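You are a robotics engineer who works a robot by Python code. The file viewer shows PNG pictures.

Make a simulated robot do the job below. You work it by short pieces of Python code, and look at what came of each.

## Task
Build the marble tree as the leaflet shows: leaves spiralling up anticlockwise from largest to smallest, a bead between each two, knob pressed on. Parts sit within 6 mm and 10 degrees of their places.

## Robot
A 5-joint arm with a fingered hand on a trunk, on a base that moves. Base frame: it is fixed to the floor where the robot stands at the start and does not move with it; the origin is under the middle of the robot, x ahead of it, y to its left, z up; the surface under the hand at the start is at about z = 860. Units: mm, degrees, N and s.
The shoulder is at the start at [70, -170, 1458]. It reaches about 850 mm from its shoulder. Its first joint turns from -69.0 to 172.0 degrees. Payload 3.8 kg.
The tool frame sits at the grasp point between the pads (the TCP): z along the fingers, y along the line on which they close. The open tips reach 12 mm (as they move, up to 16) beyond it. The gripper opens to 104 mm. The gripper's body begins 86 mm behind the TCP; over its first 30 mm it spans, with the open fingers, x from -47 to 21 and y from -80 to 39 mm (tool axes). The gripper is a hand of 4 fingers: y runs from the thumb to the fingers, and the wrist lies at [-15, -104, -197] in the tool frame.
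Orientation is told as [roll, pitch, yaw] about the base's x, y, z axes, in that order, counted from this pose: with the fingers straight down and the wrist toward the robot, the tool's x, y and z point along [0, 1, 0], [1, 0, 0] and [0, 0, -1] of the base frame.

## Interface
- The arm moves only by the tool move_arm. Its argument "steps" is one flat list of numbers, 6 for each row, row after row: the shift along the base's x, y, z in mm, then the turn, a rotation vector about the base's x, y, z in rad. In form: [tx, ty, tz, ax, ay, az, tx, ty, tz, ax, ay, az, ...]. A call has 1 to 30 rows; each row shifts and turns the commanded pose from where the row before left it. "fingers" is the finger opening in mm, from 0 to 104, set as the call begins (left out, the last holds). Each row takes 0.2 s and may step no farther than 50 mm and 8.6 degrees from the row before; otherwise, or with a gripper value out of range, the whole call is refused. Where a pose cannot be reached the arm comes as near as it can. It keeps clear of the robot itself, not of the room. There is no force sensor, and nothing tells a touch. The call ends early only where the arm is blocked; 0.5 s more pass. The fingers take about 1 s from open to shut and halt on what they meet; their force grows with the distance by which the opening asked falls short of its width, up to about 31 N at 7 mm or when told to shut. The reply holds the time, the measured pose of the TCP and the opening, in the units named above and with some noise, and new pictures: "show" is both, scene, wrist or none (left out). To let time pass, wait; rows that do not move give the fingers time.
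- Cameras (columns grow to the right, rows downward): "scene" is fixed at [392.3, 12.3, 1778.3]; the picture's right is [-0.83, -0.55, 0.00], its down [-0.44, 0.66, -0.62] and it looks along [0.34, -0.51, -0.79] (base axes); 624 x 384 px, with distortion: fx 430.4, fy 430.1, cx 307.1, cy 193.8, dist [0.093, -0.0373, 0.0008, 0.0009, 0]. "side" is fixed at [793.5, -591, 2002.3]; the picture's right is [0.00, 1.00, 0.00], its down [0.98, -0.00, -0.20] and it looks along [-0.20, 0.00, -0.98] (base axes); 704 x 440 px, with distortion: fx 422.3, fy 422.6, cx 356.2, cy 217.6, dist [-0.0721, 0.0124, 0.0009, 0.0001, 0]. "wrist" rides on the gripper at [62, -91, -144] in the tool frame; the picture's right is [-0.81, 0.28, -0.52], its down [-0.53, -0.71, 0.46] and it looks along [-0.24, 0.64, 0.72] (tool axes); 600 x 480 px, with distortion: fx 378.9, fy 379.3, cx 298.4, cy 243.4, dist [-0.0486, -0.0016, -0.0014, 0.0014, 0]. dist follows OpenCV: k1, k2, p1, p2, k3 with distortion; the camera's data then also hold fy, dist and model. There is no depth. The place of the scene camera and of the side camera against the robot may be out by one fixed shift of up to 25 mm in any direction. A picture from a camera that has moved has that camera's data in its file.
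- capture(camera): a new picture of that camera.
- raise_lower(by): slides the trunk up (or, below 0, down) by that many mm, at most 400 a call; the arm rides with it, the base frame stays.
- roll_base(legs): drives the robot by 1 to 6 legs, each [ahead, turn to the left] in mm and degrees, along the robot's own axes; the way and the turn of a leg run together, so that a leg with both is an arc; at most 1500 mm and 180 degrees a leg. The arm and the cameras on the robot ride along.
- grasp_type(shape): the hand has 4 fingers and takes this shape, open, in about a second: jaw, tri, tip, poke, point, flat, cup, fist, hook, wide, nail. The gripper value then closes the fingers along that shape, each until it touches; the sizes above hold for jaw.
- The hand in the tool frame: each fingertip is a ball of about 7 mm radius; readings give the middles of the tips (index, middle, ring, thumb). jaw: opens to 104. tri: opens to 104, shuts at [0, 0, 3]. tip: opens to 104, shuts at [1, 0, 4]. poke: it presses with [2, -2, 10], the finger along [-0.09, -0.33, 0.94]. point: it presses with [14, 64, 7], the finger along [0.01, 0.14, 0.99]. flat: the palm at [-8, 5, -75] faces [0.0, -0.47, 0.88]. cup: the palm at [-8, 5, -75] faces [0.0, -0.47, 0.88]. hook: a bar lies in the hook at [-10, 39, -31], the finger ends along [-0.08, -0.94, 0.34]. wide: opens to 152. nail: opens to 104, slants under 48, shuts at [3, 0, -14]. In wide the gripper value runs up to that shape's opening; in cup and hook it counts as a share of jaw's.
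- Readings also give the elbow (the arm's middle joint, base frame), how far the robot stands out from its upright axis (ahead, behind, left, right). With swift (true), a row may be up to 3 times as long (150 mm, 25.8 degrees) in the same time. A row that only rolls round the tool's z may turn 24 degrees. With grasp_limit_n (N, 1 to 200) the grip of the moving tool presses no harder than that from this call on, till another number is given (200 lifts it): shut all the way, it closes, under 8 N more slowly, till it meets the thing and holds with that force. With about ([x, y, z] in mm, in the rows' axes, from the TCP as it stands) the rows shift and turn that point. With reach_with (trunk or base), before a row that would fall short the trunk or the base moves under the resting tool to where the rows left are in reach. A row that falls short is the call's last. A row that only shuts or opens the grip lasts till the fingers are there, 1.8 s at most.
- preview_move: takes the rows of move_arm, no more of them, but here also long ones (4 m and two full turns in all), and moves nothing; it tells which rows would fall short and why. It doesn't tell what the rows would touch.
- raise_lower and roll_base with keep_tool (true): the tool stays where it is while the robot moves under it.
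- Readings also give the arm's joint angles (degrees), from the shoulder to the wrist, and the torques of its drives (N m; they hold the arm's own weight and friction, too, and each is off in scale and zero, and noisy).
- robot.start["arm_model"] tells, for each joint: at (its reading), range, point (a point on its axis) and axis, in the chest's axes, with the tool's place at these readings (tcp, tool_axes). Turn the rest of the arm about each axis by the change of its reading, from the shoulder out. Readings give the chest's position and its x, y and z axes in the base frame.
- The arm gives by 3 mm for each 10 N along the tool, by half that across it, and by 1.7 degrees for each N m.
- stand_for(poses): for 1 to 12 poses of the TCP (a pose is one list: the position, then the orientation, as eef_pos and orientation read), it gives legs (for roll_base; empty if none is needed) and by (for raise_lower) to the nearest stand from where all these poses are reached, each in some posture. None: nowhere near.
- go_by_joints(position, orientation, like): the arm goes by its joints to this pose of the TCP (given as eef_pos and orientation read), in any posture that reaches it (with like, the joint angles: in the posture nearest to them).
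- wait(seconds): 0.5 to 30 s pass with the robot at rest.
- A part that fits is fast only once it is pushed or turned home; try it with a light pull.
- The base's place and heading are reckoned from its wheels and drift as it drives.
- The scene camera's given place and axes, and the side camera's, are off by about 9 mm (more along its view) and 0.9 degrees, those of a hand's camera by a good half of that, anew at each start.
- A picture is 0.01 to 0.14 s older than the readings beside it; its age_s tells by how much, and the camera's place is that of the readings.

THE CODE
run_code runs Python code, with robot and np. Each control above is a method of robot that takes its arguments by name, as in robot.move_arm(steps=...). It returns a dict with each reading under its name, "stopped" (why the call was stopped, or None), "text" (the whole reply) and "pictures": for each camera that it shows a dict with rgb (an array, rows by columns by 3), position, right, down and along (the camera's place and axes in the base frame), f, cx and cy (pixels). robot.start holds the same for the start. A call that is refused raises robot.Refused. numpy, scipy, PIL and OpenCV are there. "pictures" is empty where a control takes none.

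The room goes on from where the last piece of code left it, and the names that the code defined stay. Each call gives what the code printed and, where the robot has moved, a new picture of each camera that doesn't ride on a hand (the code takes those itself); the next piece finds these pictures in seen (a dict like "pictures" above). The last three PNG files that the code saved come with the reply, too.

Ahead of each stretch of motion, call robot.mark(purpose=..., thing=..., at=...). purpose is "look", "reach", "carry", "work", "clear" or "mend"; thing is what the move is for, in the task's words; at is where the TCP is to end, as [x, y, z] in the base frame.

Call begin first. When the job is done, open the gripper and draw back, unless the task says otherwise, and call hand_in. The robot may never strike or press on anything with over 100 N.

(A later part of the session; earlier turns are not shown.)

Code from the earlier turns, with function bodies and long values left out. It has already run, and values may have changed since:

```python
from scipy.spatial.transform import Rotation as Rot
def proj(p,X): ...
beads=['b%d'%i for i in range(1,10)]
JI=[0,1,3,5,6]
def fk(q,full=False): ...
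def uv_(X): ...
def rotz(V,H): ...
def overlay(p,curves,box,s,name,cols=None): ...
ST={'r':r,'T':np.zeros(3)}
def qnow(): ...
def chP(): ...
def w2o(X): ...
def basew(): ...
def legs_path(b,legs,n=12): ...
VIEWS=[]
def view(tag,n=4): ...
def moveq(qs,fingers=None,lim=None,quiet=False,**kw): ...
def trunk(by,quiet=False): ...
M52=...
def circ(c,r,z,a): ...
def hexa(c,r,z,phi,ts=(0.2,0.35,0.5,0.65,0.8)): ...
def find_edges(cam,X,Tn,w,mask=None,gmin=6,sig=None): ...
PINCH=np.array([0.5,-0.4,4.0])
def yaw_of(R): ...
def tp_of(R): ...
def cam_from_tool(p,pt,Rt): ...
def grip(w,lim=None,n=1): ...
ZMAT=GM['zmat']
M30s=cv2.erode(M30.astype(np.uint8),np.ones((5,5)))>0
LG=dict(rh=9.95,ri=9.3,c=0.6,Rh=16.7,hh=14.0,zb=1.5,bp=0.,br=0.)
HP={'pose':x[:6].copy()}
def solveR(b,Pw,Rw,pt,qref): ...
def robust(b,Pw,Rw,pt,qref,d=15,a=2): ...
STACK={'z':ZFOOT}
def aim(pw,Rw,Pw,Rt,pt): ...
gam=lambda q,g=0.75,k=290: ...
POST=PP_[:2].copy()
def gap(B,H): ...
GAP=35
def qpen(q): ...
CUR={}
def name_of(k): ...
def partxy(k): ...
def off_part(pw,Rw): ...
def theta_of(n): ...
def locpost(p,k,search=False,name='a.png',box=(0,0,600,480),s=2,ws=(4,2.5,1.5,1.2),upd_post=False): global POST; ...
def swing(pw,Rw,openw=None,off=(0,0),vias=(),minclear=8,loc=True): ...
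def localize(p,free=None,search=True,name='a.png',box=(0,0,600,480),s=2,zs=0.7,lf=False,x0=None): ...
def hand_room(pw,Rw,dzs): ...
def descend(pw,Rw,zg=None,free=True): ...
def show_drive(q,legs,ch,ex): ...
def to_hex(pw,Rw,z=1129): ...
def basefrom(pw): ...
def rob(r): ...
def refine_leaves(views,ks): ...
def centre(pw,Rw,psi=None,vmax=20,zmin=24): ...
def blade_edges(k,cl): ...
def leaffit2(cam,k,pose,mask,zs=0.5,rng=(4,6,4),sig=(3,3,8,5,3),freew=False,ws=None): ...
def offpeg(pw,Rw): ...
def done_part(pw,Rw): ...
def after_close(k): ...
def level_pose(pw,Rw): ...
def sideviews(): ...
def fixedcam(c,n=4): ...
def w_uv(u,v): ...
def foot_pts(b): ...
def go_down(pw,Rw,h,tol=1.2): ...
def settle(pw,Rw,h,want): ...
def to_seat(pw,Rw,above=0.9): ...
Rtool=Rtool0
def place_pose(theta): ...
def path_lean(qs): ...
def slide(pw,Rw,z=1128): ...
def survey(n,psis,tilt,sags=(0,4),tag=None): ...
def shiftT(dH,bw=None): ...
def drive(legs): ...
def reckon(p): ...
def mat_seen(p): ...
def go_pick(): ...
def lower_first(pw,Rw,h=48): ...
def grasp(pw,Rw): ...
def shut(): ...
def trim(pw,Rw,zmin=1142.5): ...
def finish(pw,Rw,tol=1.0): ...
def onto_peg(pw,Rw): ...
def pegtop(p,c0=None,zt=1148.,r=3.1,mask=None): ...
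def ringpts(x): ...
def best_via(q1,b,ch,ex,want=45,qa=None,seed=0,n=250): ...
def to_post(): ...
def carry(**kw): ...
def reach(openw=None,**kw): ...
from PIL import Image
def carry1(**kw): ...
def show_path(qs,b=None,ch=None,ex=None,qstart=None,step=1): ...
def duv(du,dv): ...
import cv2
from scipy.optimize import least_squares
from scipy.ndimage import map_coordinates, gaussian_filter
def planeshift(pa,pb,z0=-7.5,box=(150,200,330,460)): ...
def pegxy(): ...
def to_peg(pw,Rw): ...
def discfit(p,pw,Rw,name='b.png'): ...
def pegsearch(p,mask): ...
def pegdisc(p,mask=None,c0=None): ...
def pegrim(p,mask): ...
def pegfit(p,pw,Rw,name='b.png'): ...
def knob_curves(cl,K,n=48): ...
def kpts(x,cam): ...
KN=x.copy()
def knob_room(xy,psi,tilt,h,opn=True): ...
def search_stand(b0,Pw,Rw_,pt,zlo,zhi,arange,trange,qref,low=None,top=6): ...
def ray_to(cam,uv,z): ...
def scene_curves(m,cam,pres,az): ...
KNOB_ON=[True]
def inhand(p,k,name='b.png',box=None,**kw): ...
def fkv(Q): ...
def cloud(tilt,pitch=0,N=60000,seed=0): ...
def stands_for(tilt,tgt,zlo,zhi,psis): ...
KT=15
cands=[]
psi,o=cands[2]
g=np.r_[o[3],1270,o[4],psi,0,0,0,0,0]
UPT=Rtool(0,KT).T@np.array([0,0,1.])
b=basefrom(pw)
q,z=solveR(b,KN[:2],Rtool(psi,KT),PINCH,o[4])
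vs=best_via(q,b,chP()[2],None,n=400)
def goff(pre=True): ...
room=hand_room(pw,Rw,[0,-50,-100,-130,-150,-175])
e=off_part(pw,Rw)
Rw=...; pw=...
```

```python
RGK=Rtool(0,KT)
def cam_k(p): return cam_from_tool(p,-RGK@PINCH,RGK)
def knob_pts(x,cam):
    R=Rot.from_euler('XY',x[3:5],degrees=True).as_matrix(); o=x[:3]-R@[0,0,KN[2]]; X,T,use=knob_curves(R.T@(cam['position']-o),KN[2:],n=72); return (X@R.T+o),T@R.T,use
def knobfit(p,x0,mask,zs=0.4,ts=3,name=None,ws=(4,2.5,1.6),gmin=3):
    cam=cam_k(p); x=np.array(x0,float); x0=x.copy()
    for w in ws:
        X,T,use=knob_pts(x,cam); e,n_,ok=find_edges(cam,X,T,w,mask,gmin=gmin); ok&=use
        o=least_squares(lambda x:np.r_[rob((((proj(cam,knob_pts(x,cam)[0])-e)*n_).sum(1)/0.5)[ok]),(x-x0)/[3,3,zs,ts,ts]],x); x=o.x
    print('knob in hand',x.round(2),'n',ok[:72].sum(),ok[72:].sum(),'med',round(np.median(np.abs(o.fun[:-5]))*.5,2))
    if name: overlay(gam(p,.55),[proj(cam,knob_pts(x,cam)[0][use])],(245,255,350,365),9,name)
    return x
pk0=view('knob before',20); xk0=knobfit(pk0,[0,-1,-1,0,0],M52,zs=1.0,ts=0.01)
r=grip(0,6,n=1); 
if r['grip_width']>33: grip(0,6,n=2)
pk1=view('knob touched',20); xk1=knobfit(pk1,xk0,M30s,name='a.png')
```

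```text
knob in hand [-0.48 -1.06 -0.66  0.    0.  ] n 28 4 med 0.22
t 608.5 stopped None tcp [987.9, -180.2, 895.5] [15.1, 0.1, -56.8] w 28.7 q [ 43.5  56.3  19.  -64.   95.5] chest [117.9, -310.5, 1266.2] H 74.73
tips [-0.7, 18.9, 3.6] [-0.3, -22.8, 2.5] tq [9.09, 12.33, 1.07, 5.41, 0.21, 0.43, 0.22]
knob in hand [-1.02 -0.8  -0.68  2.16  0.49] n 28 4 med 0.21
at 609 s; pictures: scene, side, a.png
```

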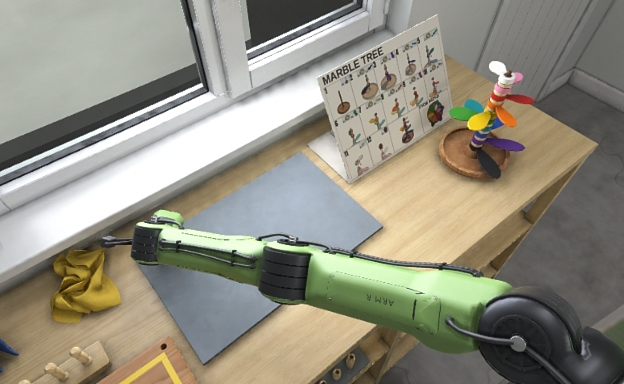

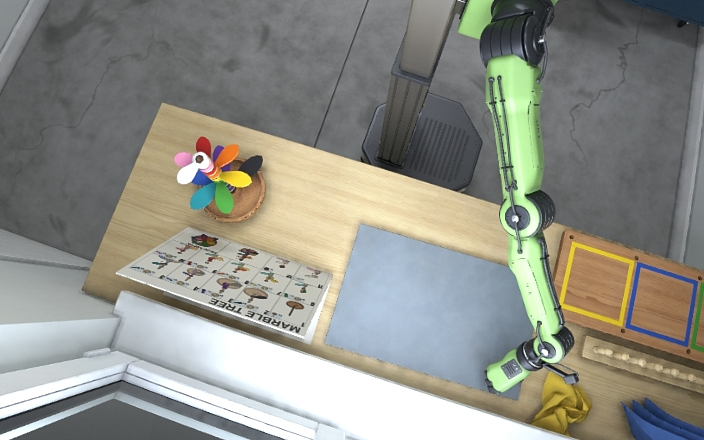

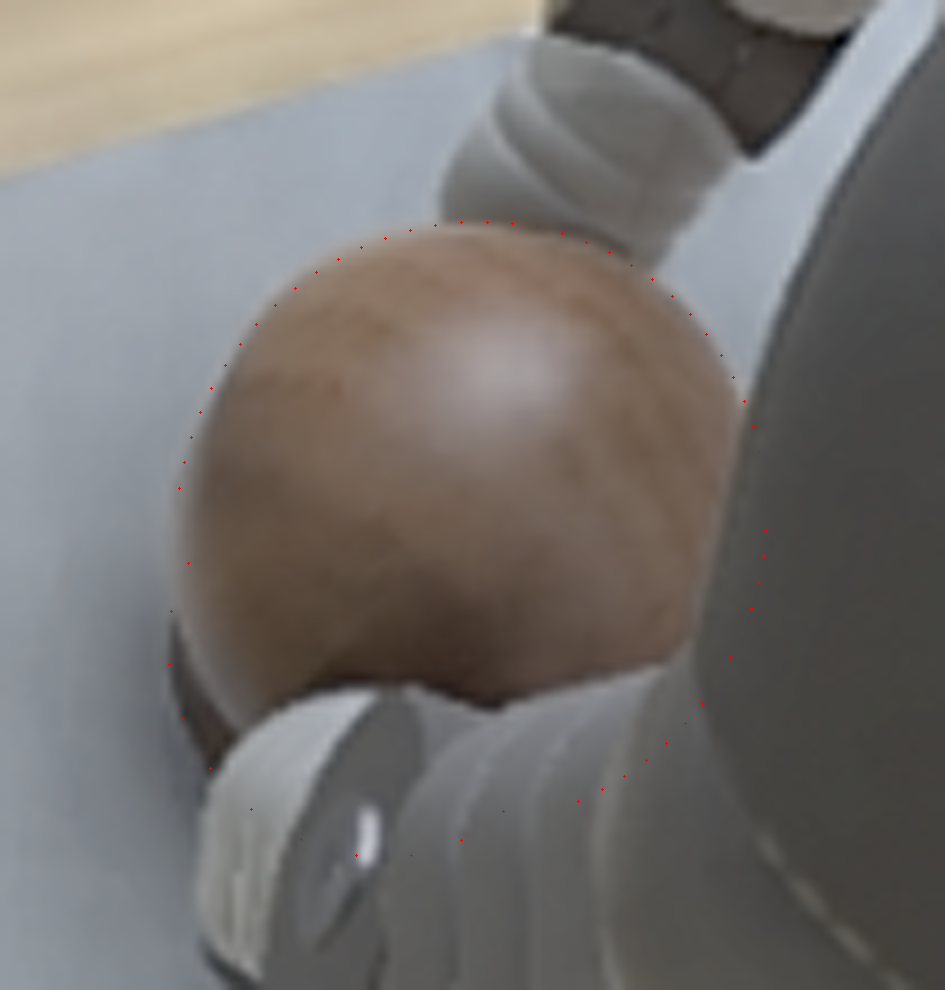

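```python
grip(0,18,n=1)
pk2=view('knob gripped',20); xk2=knobfit(pk2,xk1,M30s)
print('before, tilt free'); knobfit(pk0,xk0,M30s)
def enh(p,box=(250,270,340,355),s=6):
    a=p['rgb'][box[1]:box[3],box[0]:box[2]].astype(np.float32); g=a[...,0]*0.6+a[...,1]*0.4; l=np.log(g+3); hp=l-gaussian_filter(l,3); im=np.clip(128+hp*900,0,255).astype(np.uint8)
    return cv2.resize(im,None,fx=s,fy=s,interpolation=cv2.INTER_CUBIC)
Image.fromarray(np.hstack([enh(pk0),enh(pk1),enh(pk2)])).save('a.png')
Image.fromarray(np.hstack([overlay(gam(v,.55),[],(250,270,340,355),6,None) for v in (pk0,pk1,pk2)])).save('b.png')
```

```text
t 609.2 stopped None tcp [987.9, -180.1, 895.4] [15.0, 0.1, -56.8] w 25.9 q [ 43.5  56.3  19.  -64.   95.5] chest [117.9, -310.5, 1266.2] H 74.73
tips [-0.7, 18.9, 3.6] [0.5, -22.5, 3.0] tq [9.35, 12.28, 1.08, 5.41, 0.24, 0.42, 0.21]
knob in hand [-0.94 -0.87 -0.67  2.31  1.35] n 27 4 med 0.25
before, tilt free
knob in hand [-0.1  -1.01 -0.76  0.52 -3.36] n 27 2 med 0.28
at 609 s; pictures: scene, side, a.png, b.png
```

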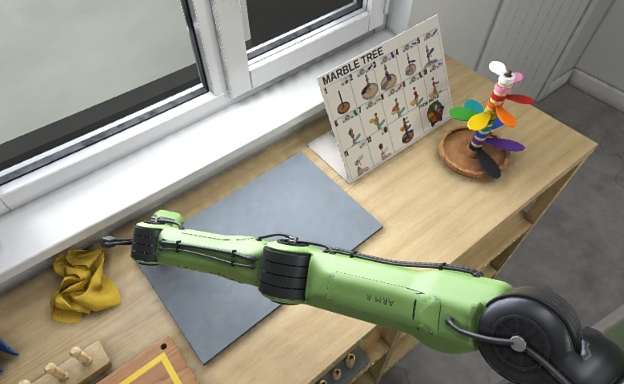

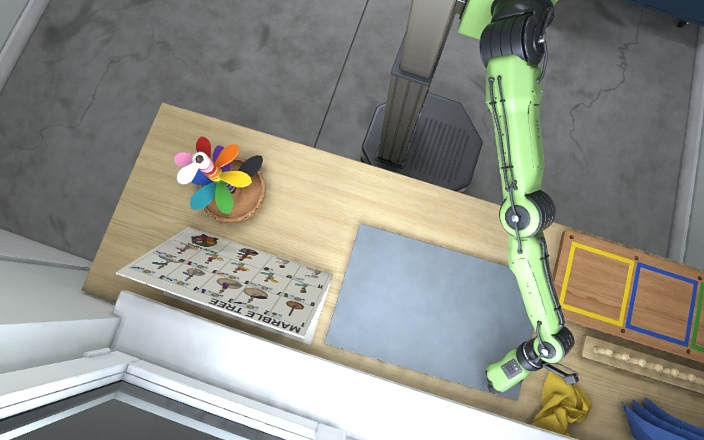

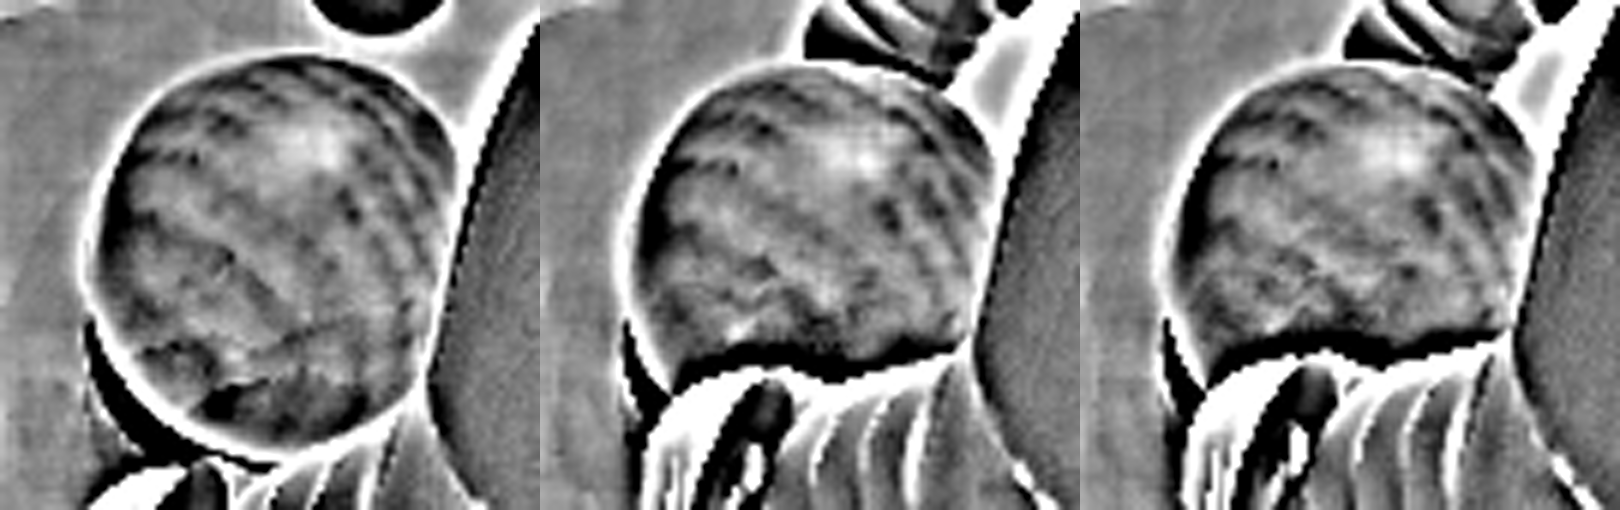

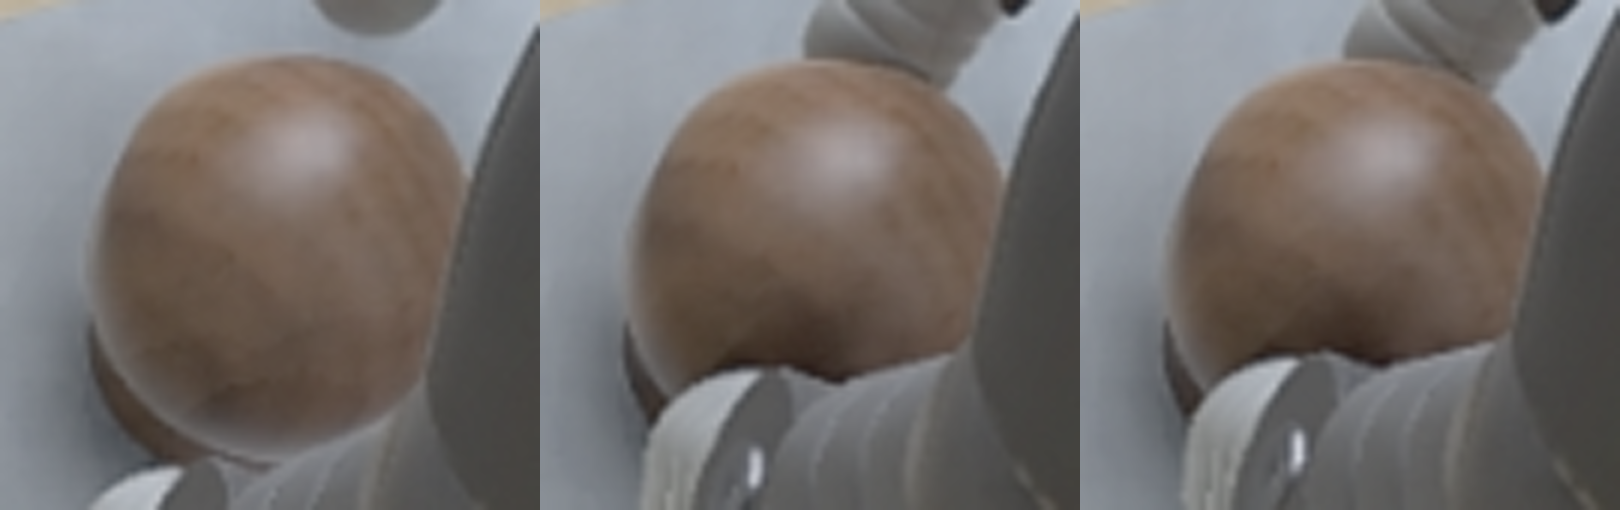

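```python
KX=np.array([-0.95,-0.87,-0.67,0,0]); KNOB_ON[0]=False; HP['k']=None
KPT=PINCH+RGK.T@(KX[:3]-[0,0,KN[2]])   # middle of the knob's bottom, tool frame
exk=np.array([[*(PINCH+RGK.T@KX[:3]),19.],[*(KPT+RGK.T@[0,0,6.]),13.]])
pw,Rw=localize(pk2,search=False,name=None,zs=0.4) if False else (pw,Rw)
b0=basew(); print(b0); opts=[]
for ps in (-30,-20,-10,0):
    r2=search_stand(b0,POST,Rtool(ps,KT),KPT,-290,-225,np.arange(-130,20,10.),np.arange(-95,-68,1.5),np.array([-46,120,71,30,134.]),top=2)
    for o in r2: print(ps,'c %.1f arc %.0f %.1f'%o[:3],'uv',uv_(np.r_[o[3][:2],0])[0,:2].round(),round(o[3][2]),o[4].round(),'z %.0f [%.0f %.0f] dq %.1f gap %.0f'%o[5:],'chest for bottom 1182:',round(1182-o[5])); opts.append((ps,o))
```

```text
[ 115.18 -319.52   71.26]
at 609 s; pictures: none, as the robot has not moved
```

```python
ST['T']=np.array([20.4,11.0,-4.2]); b0=basew(); print(b0,gap(b0[:2],b0[2])); opts=[]
def search_stand(b0,Pw,Rw_,pt,zlo,zhi,arange,trange,qref,low=None,top=6,G=GAP):
    out=[]
    for a in arange:
        for t in trange:
            pa=legs_path(b0,[(a,t)],16); b=pa[-1]; gp=gap(pa[1:,:2],pa[1:,2]).min()
            if gp<G: continue
            q,z=solveR(b,Pw,Rw_,pt,qref)
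            if q is None or not(zlo<z<zhi): continue
            rb=robust(b,Pw,Rw_,pt,q,12,1.8)
            if rb is None: continue
            q,z,z0,z1,dq=rb; c=dq/2+(z1-z0)/60+qpen(q)+max(0,zlo-z0)/4+max(0,GAP+10-gp)/8+abs(a)/400+abs(t)/60
            out.append((c,a,t,b,q,z,z0,z1,dq,gp))
    out.sort(key=lambda o:o[0]); return out[:top]
for a,t in ((-40,-85),(-80,-82),(-150,-70),(-250,-60)):
    pa=legs_path(b0,[(a,t)],16); print(a,t,gap(pa[:,:2],pa[:,2]).round())
for ps in (-20,-10,0,10,20):
    r2=search_stand(b0,POST,Rtool(ps,KT),KPT,-300,-225,np.arange(-300,20,12.),np.arange(-95,-50,2),np.array([-46,115,65,40,125.]),top=2)
    for o in r2: print(ps,'c %.1f arc %.0f %.1f'%o[:3],'uv',uv_(np.r_[o[3][:2],0])[0,:2].round(),round(o[3][2]),o[4].round(),'z %.0f [%.0f %.0f] dq %.1f gap %.0f'%o[5:],'chest for bottom 1182:',round(1182-o[5])); opts.append((ps,o))
```

```text
[ 115.24 -307.3    70.53] 44.535273462736825
-40 -85 [ 45.  39.  35.  35.  38.  44.  53.  65.  79.  86.  81.  78.  79.  82.  87.  95. 106.]
-80 -82 [ 45.  39.  36.  37.  40.  46.  56.  68.  83.  97.  94.  93.  94.  98. 105. 114. 126.]
-150 -70 [ 45.  40.  38.  38.  41.  47.  55.  66.  79.  94. 112. 119. 121. 125. 131. 139. 149.]
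-250 -60 [ 45.  41.  40.  41.  44.  50.  58.  69.  82.  97. 114. 133. 154. 162. 169. 179. 190.]
-20 c 4.7 arc -288 -69.0 uv [  37. -477.] 2 [-52. 127.  75.  13. 153.] z -278 [-295 -259] dq 3.2 gap 40 chest for bottom 1182: 1460
-20 c 4.8 arc -300 -69.0 uv [  30. -486.] 2 [-52. 129.  74.  14. 155.] z -270 [-287 -250] dq 3.2 gap 40 chest for bottom 1182: 1452
-10 c 4.7 arc -300 -65.0 uv [  37. -493.] 6 [-49. 121.  72.  20. 142.] z -280 [-298 -260] dq 3.3 gap 40 chest for bottom 1182: 1462
-10 c 4.8 arc -276 -67.0 uv [  47. -471.] 4 [-49. 121.  72.  22. 141.] z -272 [-291 -251] dq 3.3 gap 40 chest for bottom 1182: 1454
0 c 4.7 arc -288 -63.0 uv [  47. -487.] 8 [-48. 116.  68.  30. 131.] z -280 [-299 -258] dq 3.3 gap 40 chest for bottom 1182: 1462
0 c 4.8 arc -300 -63.0 uv [  41. -497.] 8 [-47. 118.  68.  30. 133.] z -269 [-289 -246] dq 3.3 gap 40 chest for bottom 1182: 1451
10 c 4.8 arc -288 -61.0 uv [  51. -491.] 10 [-47. 114.  63.  41. 123.] z -269 [-291 -243] dq 3.3 gap 40 chest for bottom 1182: 1451
10 c 4.8 arc -276 -61.0 uv [  57. -481.] 10 [-47. 112.  63.  41. 122.] z -279 [-300 -255] dq 3.2 gap 40 chest for bottom 1182: 1461
20 c 4.8 arc -300 -57.0 uv [  52. -507.] 14 [-47. 110.  58.  49. 115.] z -276 [-299 -249] dq 3.4 gap 40 chest for bottom 1182: 1458
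20 c 5.0 arc -264 -59.0 uv [  66. -474.] 12 [-47. 110.  56.  52. 113.] z -274 [-298 -247] dq 3.7 gap 40 chest for bottom 1182: 1456
at 609 s; pictures: none, as the robot has not moved
```

```python
PS,o2=[x for x in opts if x[0]==0][1]; CUR['arc2']=o2; CUR['psi2']=PS
robot.mark(purpose="carry",thing="knob",at=[float(v) for v in np.r_[w2o(POST),1162]])
trunk(1182-o2[5]-chP()[2]); pk3=view('knob lifted',20); xk3=knobfit(pk3,KX,M30s,ts=0.01); print(ST['r']['fingertips'])
Image.fromarray(np.vstack([np.hstack([enh(pk2),enh(pk3)])[...,None].repeat(3,2),np.hstack([overlay(gam(v,.55),[],(250,270,340,355),6,None) for v in (pk2,pk3)])])).save('a.png')
vs=best_via(o2[4],basew(),chP()[2],exk,n=400); show_path(vs+[o2[4]],ex=exk,step=2); show_drive(o2[4],[o2[1:3]],chP()[2],exk)
```

```text
t 611.9 stopped None tcp [986.9, -180.8, 1077.8] [14.9, 0.0, -56.7] w 25.2 q [ 43.5  56.3  19.4 -64.5  95.5] chest [119.1, -311.1, 1447.3] H 74.73
knob in hand [-0.9  -1.03 -0.73  0.    0.  ] n 29 3 med 0.33
[[-0.7, 18.9, 3.6], [-8.9, -2.9, -58.2], [-25.2, -4.8, -65.9], [0.5, -22.5, 3.0]]
plain: clear 4 len 887 lean 47 | via [array([-28.,  75.,  72., -25., 122.])] clear 72 len 400 lean 24
[ 41.  56.  22. -64.  96.] tcp [1024.   58. 1078.] min 83 30 lean 2
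[ 25.  57.  35. -60. 102.] tcp [1038.   59. 1076.] min 72 30 lean 12
[  9.  60.  49. -54. 107.] tcp [1034.   71. 1078.] min 75 30 lean 20
[ -5.  64.  61. -46. 113.] tcp [1009.   89. 1077.] min 90 30 lean 24
[-18.  69.  69. -36. 118.] tcp [ 971.  106. 1072.] min 117 30 lean 23
[-29.  76.  72. -23. 123.] tcp [ 938.  116. 1071.] min 116 30 lean 20
[-37.  85.  72.  -9. 127.] tcp [ 910.  143. 1096.] min 127 30 lean 16
[-42.  96.  71.   4. 129.] tcp [ 870.  181. 1128.] min 152 30 lean 12
[-45. 106.  70.  17. 131.] tcp [ 820.  217. 1162.] min 140 1 lean 6
[-47. 116.  68.  28. 133.] tcp [ 770.  246. 1196.] min 144 11 lean 1
least 72
[(145, 11), (184, 1), (244, 1), (256, 19), (243, 10), (232, 10), (198, 7), (148, 9), (138, 17), (125, 18), (59, 30), (33, 30), (23, 30)] gap [ 43.  39.  40.  46.  56.  72.  92. 116. 145. 170. 182. 199. 219.]
at 612 s; pictures: scene, side, a.png
```

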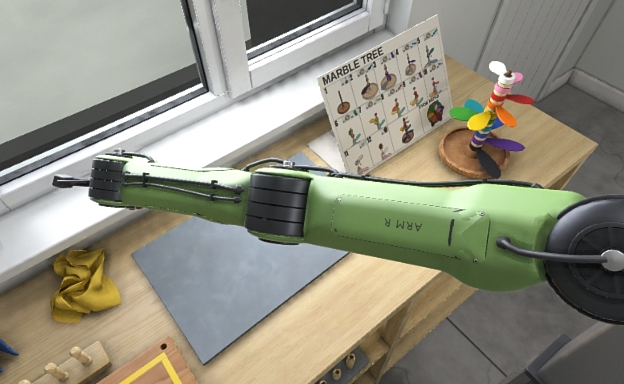

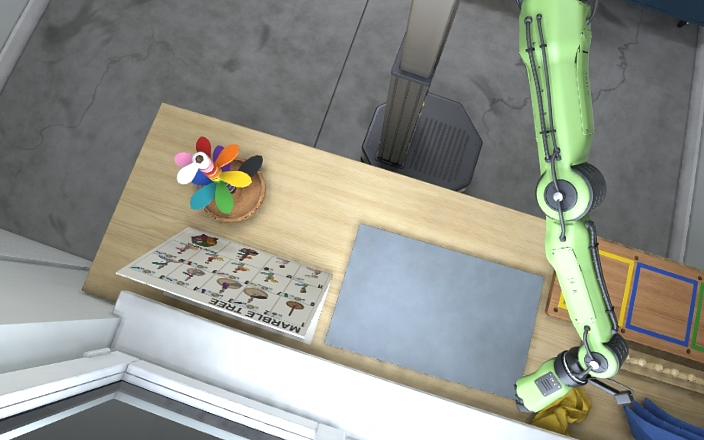

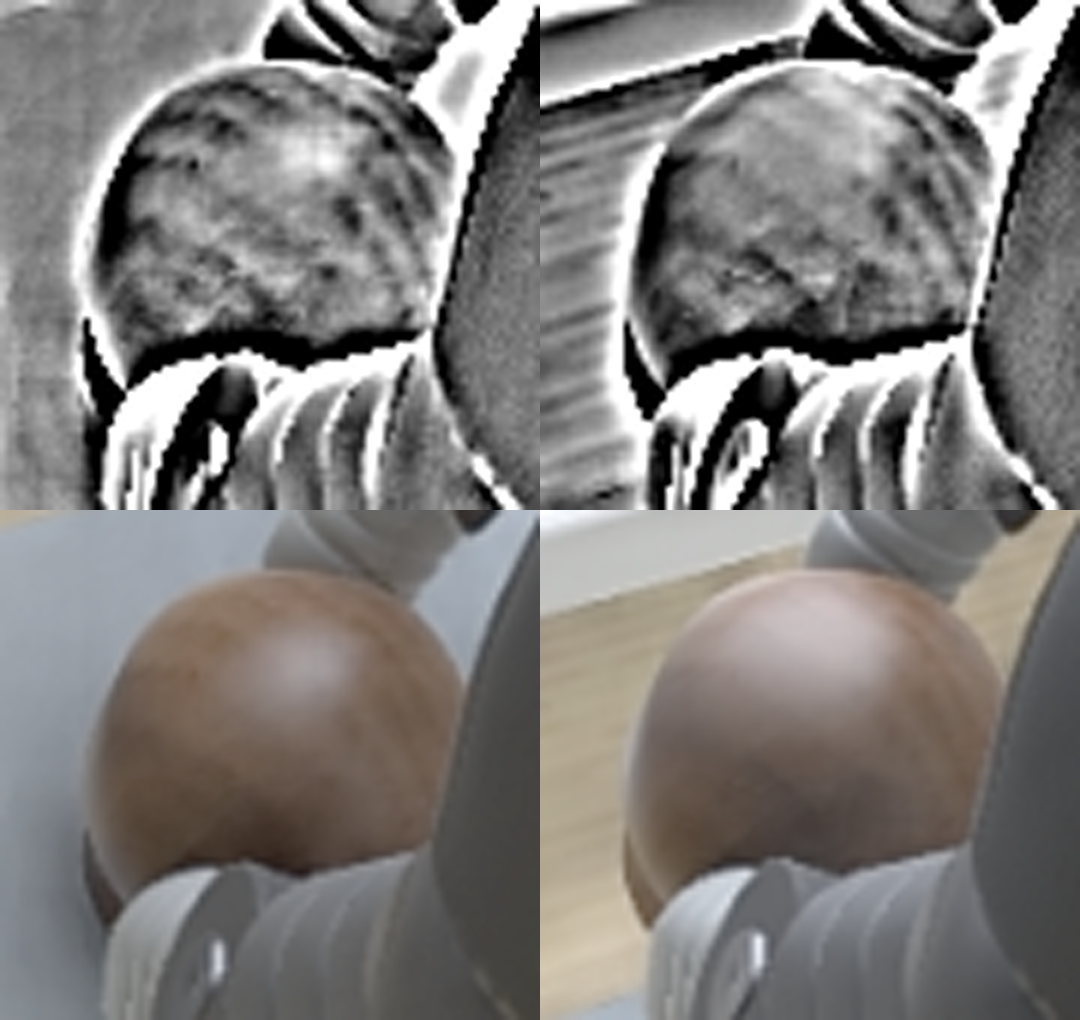

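```python
moveq(list(vs)+[o2[4]]); drive([o2[1:3]])
MK=M30s.copy().astype(np.uint8); cam=cam_k(pk3); X,T,use=knob_pts(KX,cam); cv2.fillConvexPoly(MK,cv2.convexHull(proj(cam,X).astype(np.int32)),1); MK=(cv2.dilate(MK,np.ones((3,3),np.uint8))>0)|M30s
p=view('knob at post',16); p['mask']=MK; xk=knobfit(p,KX,M30s,ts=0.01,zs=0.1); pw,Rw=locpost(p,None,search=True); print('base',basew(),'planned',o2[3])
kb=pw+Rw@KPT; print('bottom',kb,'off',rotz(kb[:2]-POST,-yaw_of(Rw)),yaw_of(Rw),tp_of(Rw))
```

```text
t 616.3 stopped None tcp [777.0, 62.2, 1202.8] [14.8, 0.3, 67.0] w 25.3 q [-47.6 117.9  68.   30.  133.4] chest [118.1, -311.0, 1450.0] H 74.73
t 619.9 stopped None tcp [543.5, -929.5, 1205.1] [15.0, 0.3, 3.4] w 25.3 q [-47.5 117.8  67.9  30.1 133.4] chest [-84.5, -505.7, 1450.5] H 11.2
knob in hand [ 0.11 -1.27 -0.67 -0.    0.  ] n 19 3 med 0.38
locpost [-3.25 -3.11 -0.16 -0.01  0.03  0.24 -0.3  -0.06  0.01  0.09 -0.05] n [14, 9, 21, 63] med 0.16 T [ 4.07  8.1  -2.88]
base [-105.75 -492.72    8.32] planned [-106.24 -486.84    7.53]
bottom [ 498.87 -947.05 1179.99] off [6.48 1.34] 0.5161496799725469 (np.float64(14.959507947274428), np.float64(-0.2490767809255484))
at 620 s; pictures: scene, side, a.png
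```

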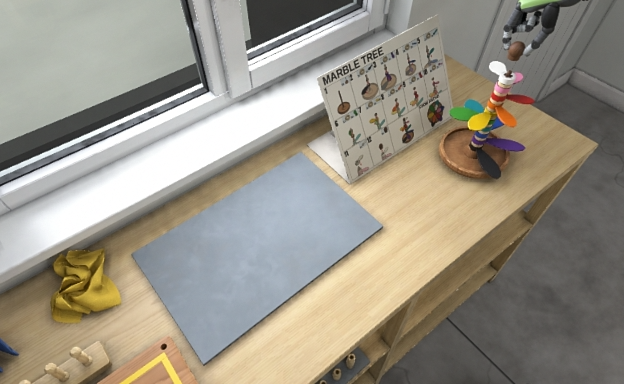

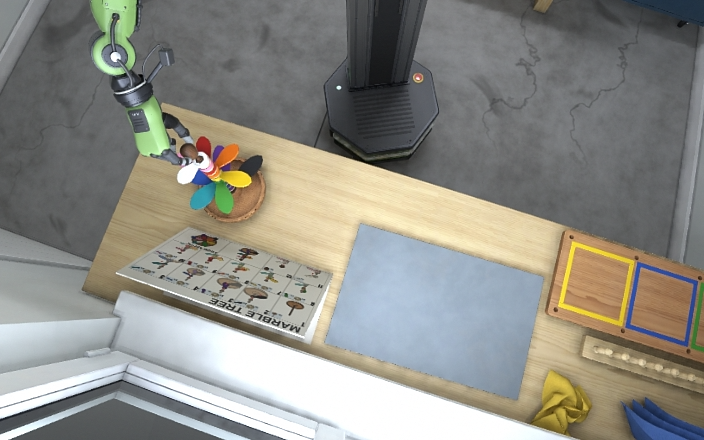

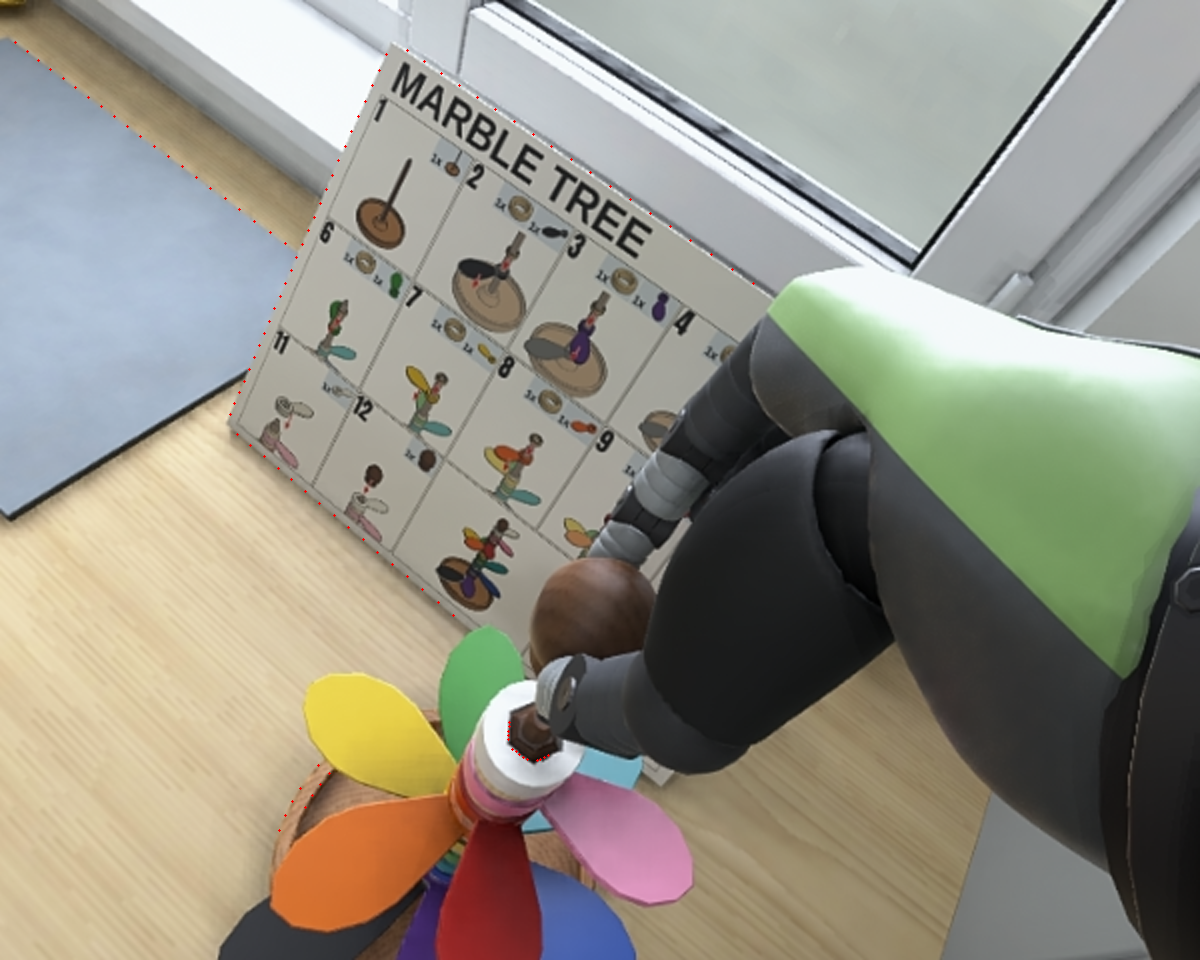

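```python
xk=knobfit(p,KX,M30s,ts=0.01,zs=0.1,gmin=5); cam=cam_k(p)
u1=proj(cam,knob_pts(KX,cam)[0]); u2=proj(cam,knob_pts(xk,cam)[0])
overlay(gam(p,.6),[u1,u2],(225,265,345,415),7,'a.png',cols=[(255,0,0),(0,120,255)])
Image.fromarray(np.hstack([enh(pk3),enh(p)])).save('b.png'); print(ST['r']['fingertips'])
```

```text
knob in hand [ 0.11 -1.27 -0.67 -0.    0.  ] n 19 3 med 0.38
[[-0.1, 18.4, 3.7], [-8.9, -2.9, -58.2], [-25.2, -4.8, -65.9], [-0.4, -20.5, 3.5]]
at 620 s; pictures: a.png, b.png
```

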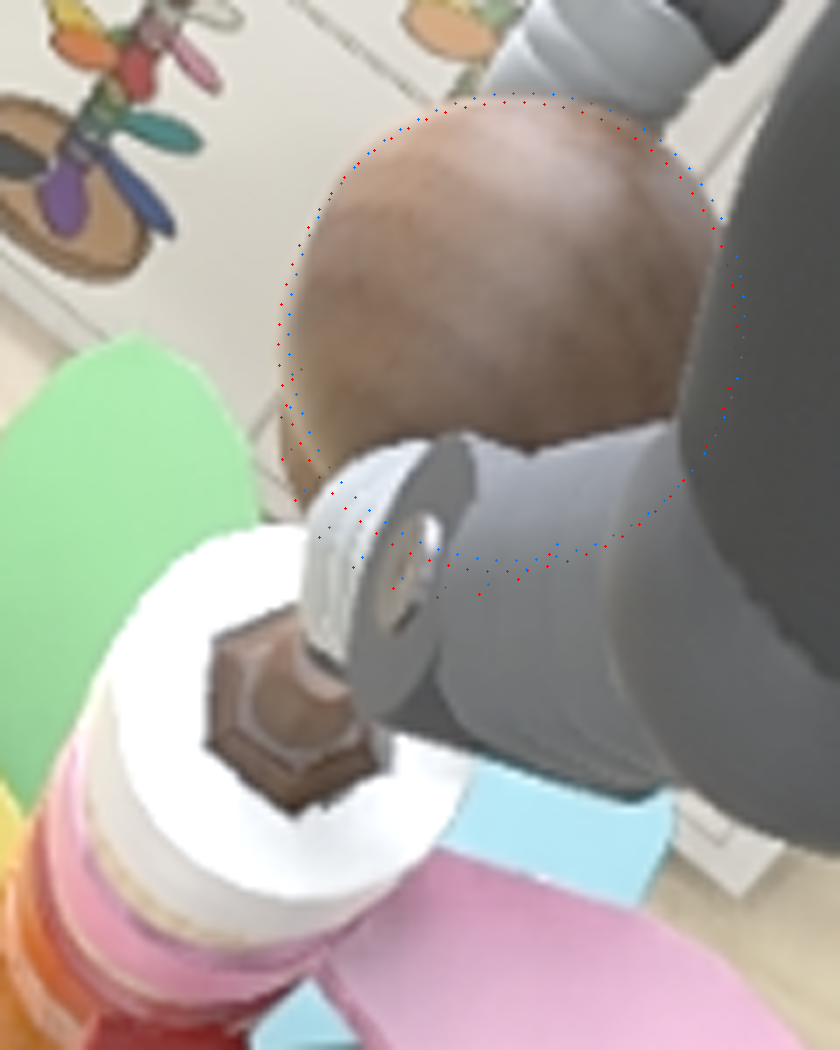

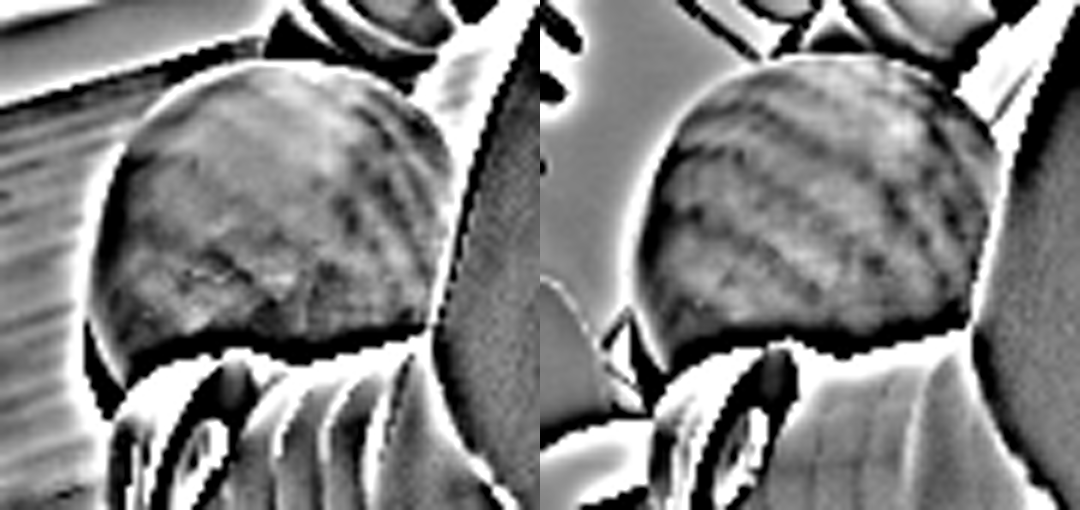

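```python
def fitxy(cam,cv,c0,mask,ws=(3,2,1.3),gmin=4,pri=3):
    c=np.array(c0,float)
    for w in ws:
        e,n_,ok=find_edges(cam,*cv(c),w,mask,gmin=gmin); o=least_squares(lambda c:np.r_[rob((((proj(cam,cv(c)[0])-e)*n_).sum(1)/.35)[ok]),(c-c0)/pri],c); c=o.x
    return c,int(ok.sum()),proj(cam,cv(c)[0])[ok],np.median(np.abs(o.fun[:-len(c)]))*.35
ZW=1137.5
def hubfit(p,mask,c0=None,name=None,box=(215,300,335,420)):
    cam=p['cam']; az=np.degrees(np.arctan2(*(cam['position'][:2]-POST)[::-1])); c0=POST if c0 is None else c0; out={}; U=[]
    th=theta_of(18)
    cvs={'rim':lambda c:circ(c,LG['Rh'],ZW,th+np.linspace(45,315,50)),'hole':lambda c:hexa(c,LG['rh'],ZW,th,np.linspace(.15,.85,7)),'foot':lambda c:circ(c,5.0,1138.,az+np.linspace(-80,80,17))}
    for k_,cv in cvs.items():
        c,m_,u,md=fitxy(cam,cv,out['rim'] if k_!='rim' else c0,mask,ws=(4,2.5,1.3) if k_=='rim' else (1.5,1.2)); out[k_]=c; U.append(u); print('  ',k_,(c-POST).round(2),m_,round(md,2),end='')
    print()
    if name: overlay(gam(p,1.0),U,box,7,name,cols=[(255,0,0),(0,200,0),(0,120,255)])
    return out
vr=[v for v in VIEWS if v['tag']=='white released'][-1]
Tk=ST['T'].copy(); ST['T']=vr['T'].copy(); locpost(vr,None,name=None); ST['T']=Tk
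hr=hubfit(vr,M52,POST+[-1,-1],name='b.png',box=(245,255,355,365)); c1,n1,u1=pegdisc(vr,M52); c2,n2,u2=pegrim(vr,M52); print('disc',c1-POST,n1,'pegrim',c2-POST,n2)
hk=hubfit(p,MK,name='a.png')
```

```text
locpost [ 0.56  0.56  1.35 -0.04 -0.02 -0.05 -0.2  -0.73 -0.02 -0.02 -0.04] n [22, 5, 74, 68] med 0.18 T [11.14  6.5  -3.35]
   rim [-0.49 -0.51] 33 0.2   hole [-0.58 -0.55] 38 0.22   foot [ 0.14 -0.47] 15 0.31
disc [0.1  0.15] 18 pegrim [-0.39  0.04] 23
   rim [-0.1  -0.18] 40 0.14   hole [-0.13 -0.37] 22 0.18   foot [-0.58 -0.58] 13 0.16
at 620 s; pictures: b.png, a.png
```

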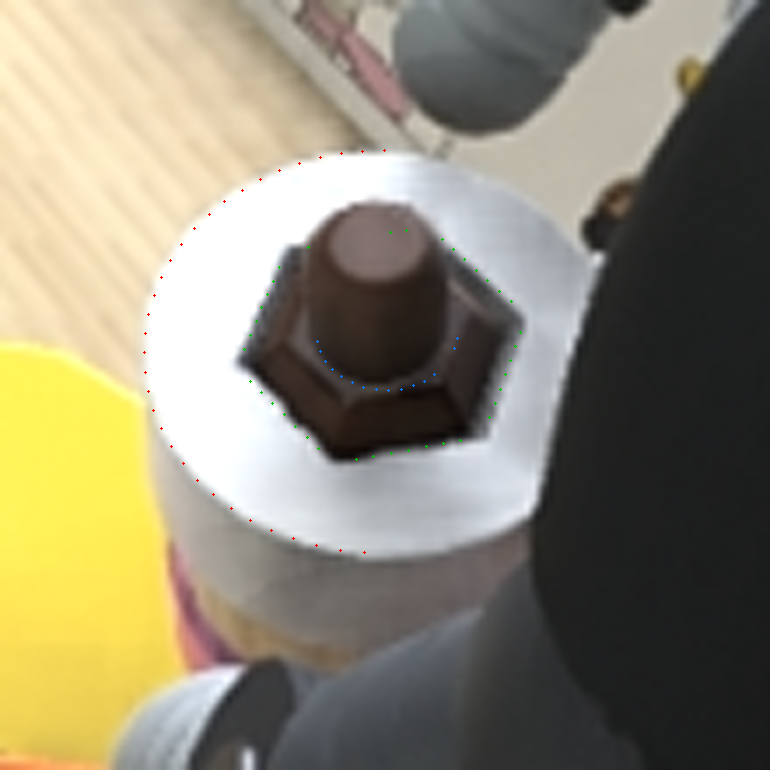

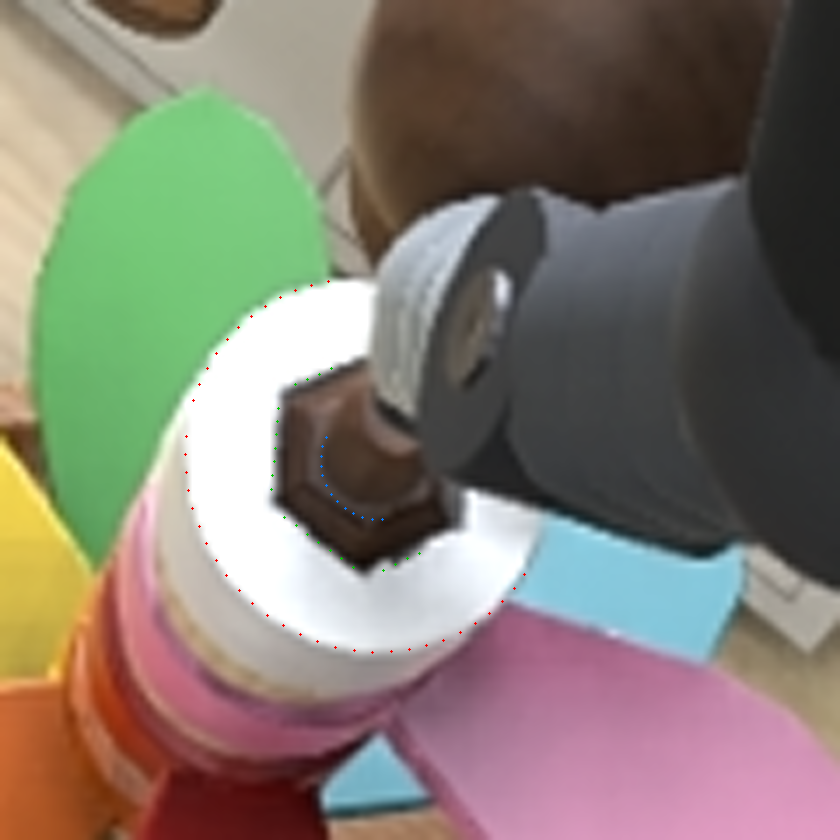

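```python
KX=np.array([-0.15,-0.95,-0.67,0,0]); KPT=PINCH+RGK.T@(KX[:3]-[0,0,KN[2]])
def kmeasure(tag,name=None,box=(215,285,335,405)):
    p=view(tag,16); p['mask']=MK; xk=knobfit(p,KX,M30s,ts=0.01,zs=0.1,gmin=5); pw,Rw=locpost(p,None,name=None); h=hubfit(p,MK,name=name,box=box)
    peg=h['rim']+[0.2,0.3]; kb=pw+Rw@KPT; print('  bottom z %.1f'%kb[2],'off peg',rotz(kb[:2]-peg,-yaw_of(Rw)).round(2),'tilt,pitch',np.round(tp_of(Rw),2),'tq',np.array(ST['r']['joint torques'])[JI]); return p,pw,Rw,peg,kb
peg=hk['rim']+[0.2,0.3]; q,z=aim(pw,Rw,peg,Rtool(yaw_of(Rw),KT),KPT); print(q,z); assert z>1160
moveq([q],vmax=15,nmin=2); p,pw,Rw,peg,kb=kmeasure('knob over')
if np.linalg.norm(kb[:2]-peg)<2.5:
    trunk(1152.5-kb[2]); p,pw,Rw,peg,kb=kmeasure('knob near','a.png')
```

```text
[-47.49 116.26  69.33  28.54 131.83] 1168.3570480295073
t 620.7 stopped None tcp [536.4, -931.5, 1194.2] [15.0, 0.3, 3.4] w 25.3 q [-47.6 116.4  69.1  28.9 131.9] chest [-84.0, -505.7, 1450.1] H 11.18
knob in hand [-0.09 -1.32 -0.67  0.    0.  ] n 20 2 med 0.32
locpost [-1.21 -1.02  0.3  -0.02  0.02  0.01 -0.12 -0.58 -0.   -0.04 -0.08] n [7, 8, 21, 63] med 0.24 T [ 2.85  7.59 -2.87]
   rim [-0.63 -0.55] 27 0.13   hole [-0.62 -0.68] 11 0.14numpy/_core/fromnumeric.py:3860: RuntimeWarning: Mean of empty slice.
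  return _methods._mean(a, axis=axis, dtype=dtype,
numpy/_core/_methods.py:144: RuntimeWarning: invalid value encountered in scalar divide
  ret = ret.dtype.type(ret / rcount)
   foot [-0.63 -0.55] 0 nan
  bottom z 1169.5 off peg [-0.24 -0.4 ] tilt,pitch [14.99 -0.22] tq [10.11 10.41 -3.35  0.07  0.23]
t 621.6 stopped None tcp [535.0, -930.6, 1176.0] [14.9, 0.3, 3.4] w 25.3 q [-47.7 116.4  69.2  28.6 131.9] chest [-84.1, -504.3, 1433.6] H 11.19
knob in hand [-0.27 -1.14 -0.66  0.    0.  ] n 21 3 med 0.39
locpost [ 1.36 -0.65  0.8   0.02 -0.02  0.02 -0.06 -0.39 -0.   -0.04 -0.16] n [0, 9, 21, 62] med 0.28 T [ 3.86  7.13 -2.85]
   rim [-0.21 -0.59] 17 0.18   hole [-0.21 -0.59] 0 nan   foot [-0.21 -0.59] 0 nan
  bottom z 1152.1 off peg [-0.27  0.22] tilt,pitch [14.87 -0.19] tq [10.16  9.69 -2.67 -0.12  0.19]
at 622 s; pictures: scene, side, a.png
```

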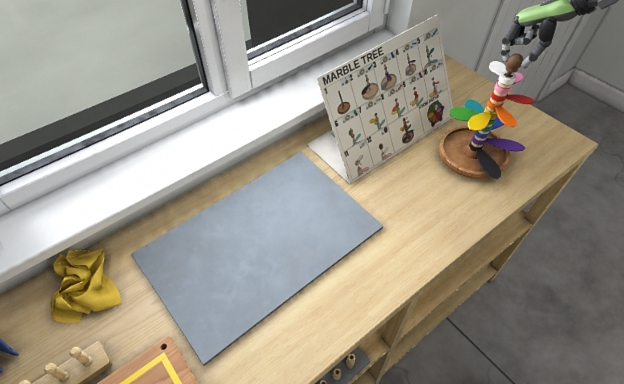

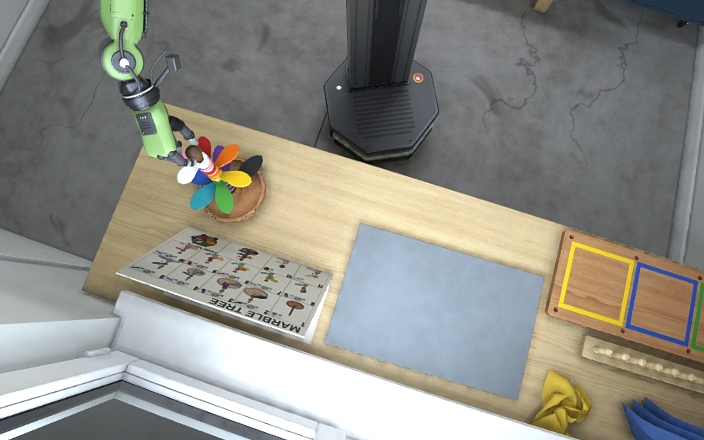

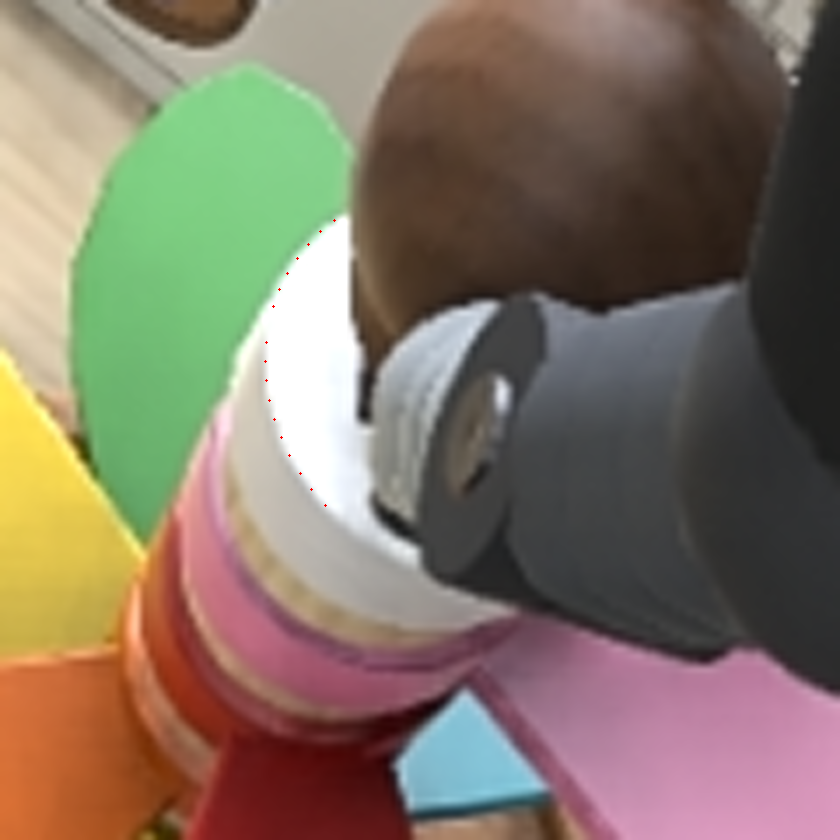

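```python
tq0=np.array(ST['r']['joint torques'])[JI]
def jac_z(q):
    p0=fk(q)[0]; return np.array([(fk(q+0.1*np.eye(5)[i])[0]-p0)/np.radians(0.1)/1000 for i in range(5)])
print('lever arms (m) per joint',jac_z(qnow()).round(3).tolist())
pn=p
trunk(1143-kb[2]); p,pw,Rw,peg,kb=kmeasure('knob on','a.png'); print(ST['r']['fingertips'])
Image.fromarray(np.hstack([enh(pn),enh(p)])).save('b.png')
```

```text
lever arms (m) per joint [[0.257, 0.0, 0.457], [0.273, 0.165, 0.248], [-0.111, 0.419, -0.187], [-0.114, 0.191, -0.016], [0.016, 0.03, 0.018]]
t 622.3 stopped None tcp [536.7, -930.4, 1167.4] [15.1, 0.3, 3.5] w 23.9 q [-47.6 116.3  69.   29.  131.9] chest [-84.5, -505.2, 1424.8] H 11.19
knob in hand [ 0.23 -2.1  -0.67 -0.   -0.  ] n 19 0 med 0.36
locpost [-0.78 -0.9   0.59 -0.   -0.01  0.04 -0.03 -0.48 -0.   -0.01 -0.13] n [0, 9, 19, 61] med 0.26 T [ 2.47  6.38 -2.81]
   rim [ 0.09 -0.75] 13 0.16   hole [ 0.09 -0.75] 0 nan   foot [ 0.09 -0.75] 0 nan
  bottom z 1143.1 off peg [-0.67 -0.  ] tilt,pitch [15.08 -0.21] tq [10.21  9.96 -2.71 -0.12  0.17]
[[1.5, 16.6, 3.8], [-8.9, -2.9, -58.2], [-25.6, -3.9, -66.3], [-0.8, -19.6, 1.5]]
at 623 s; pictures: scene, side, a.png, b.png
```

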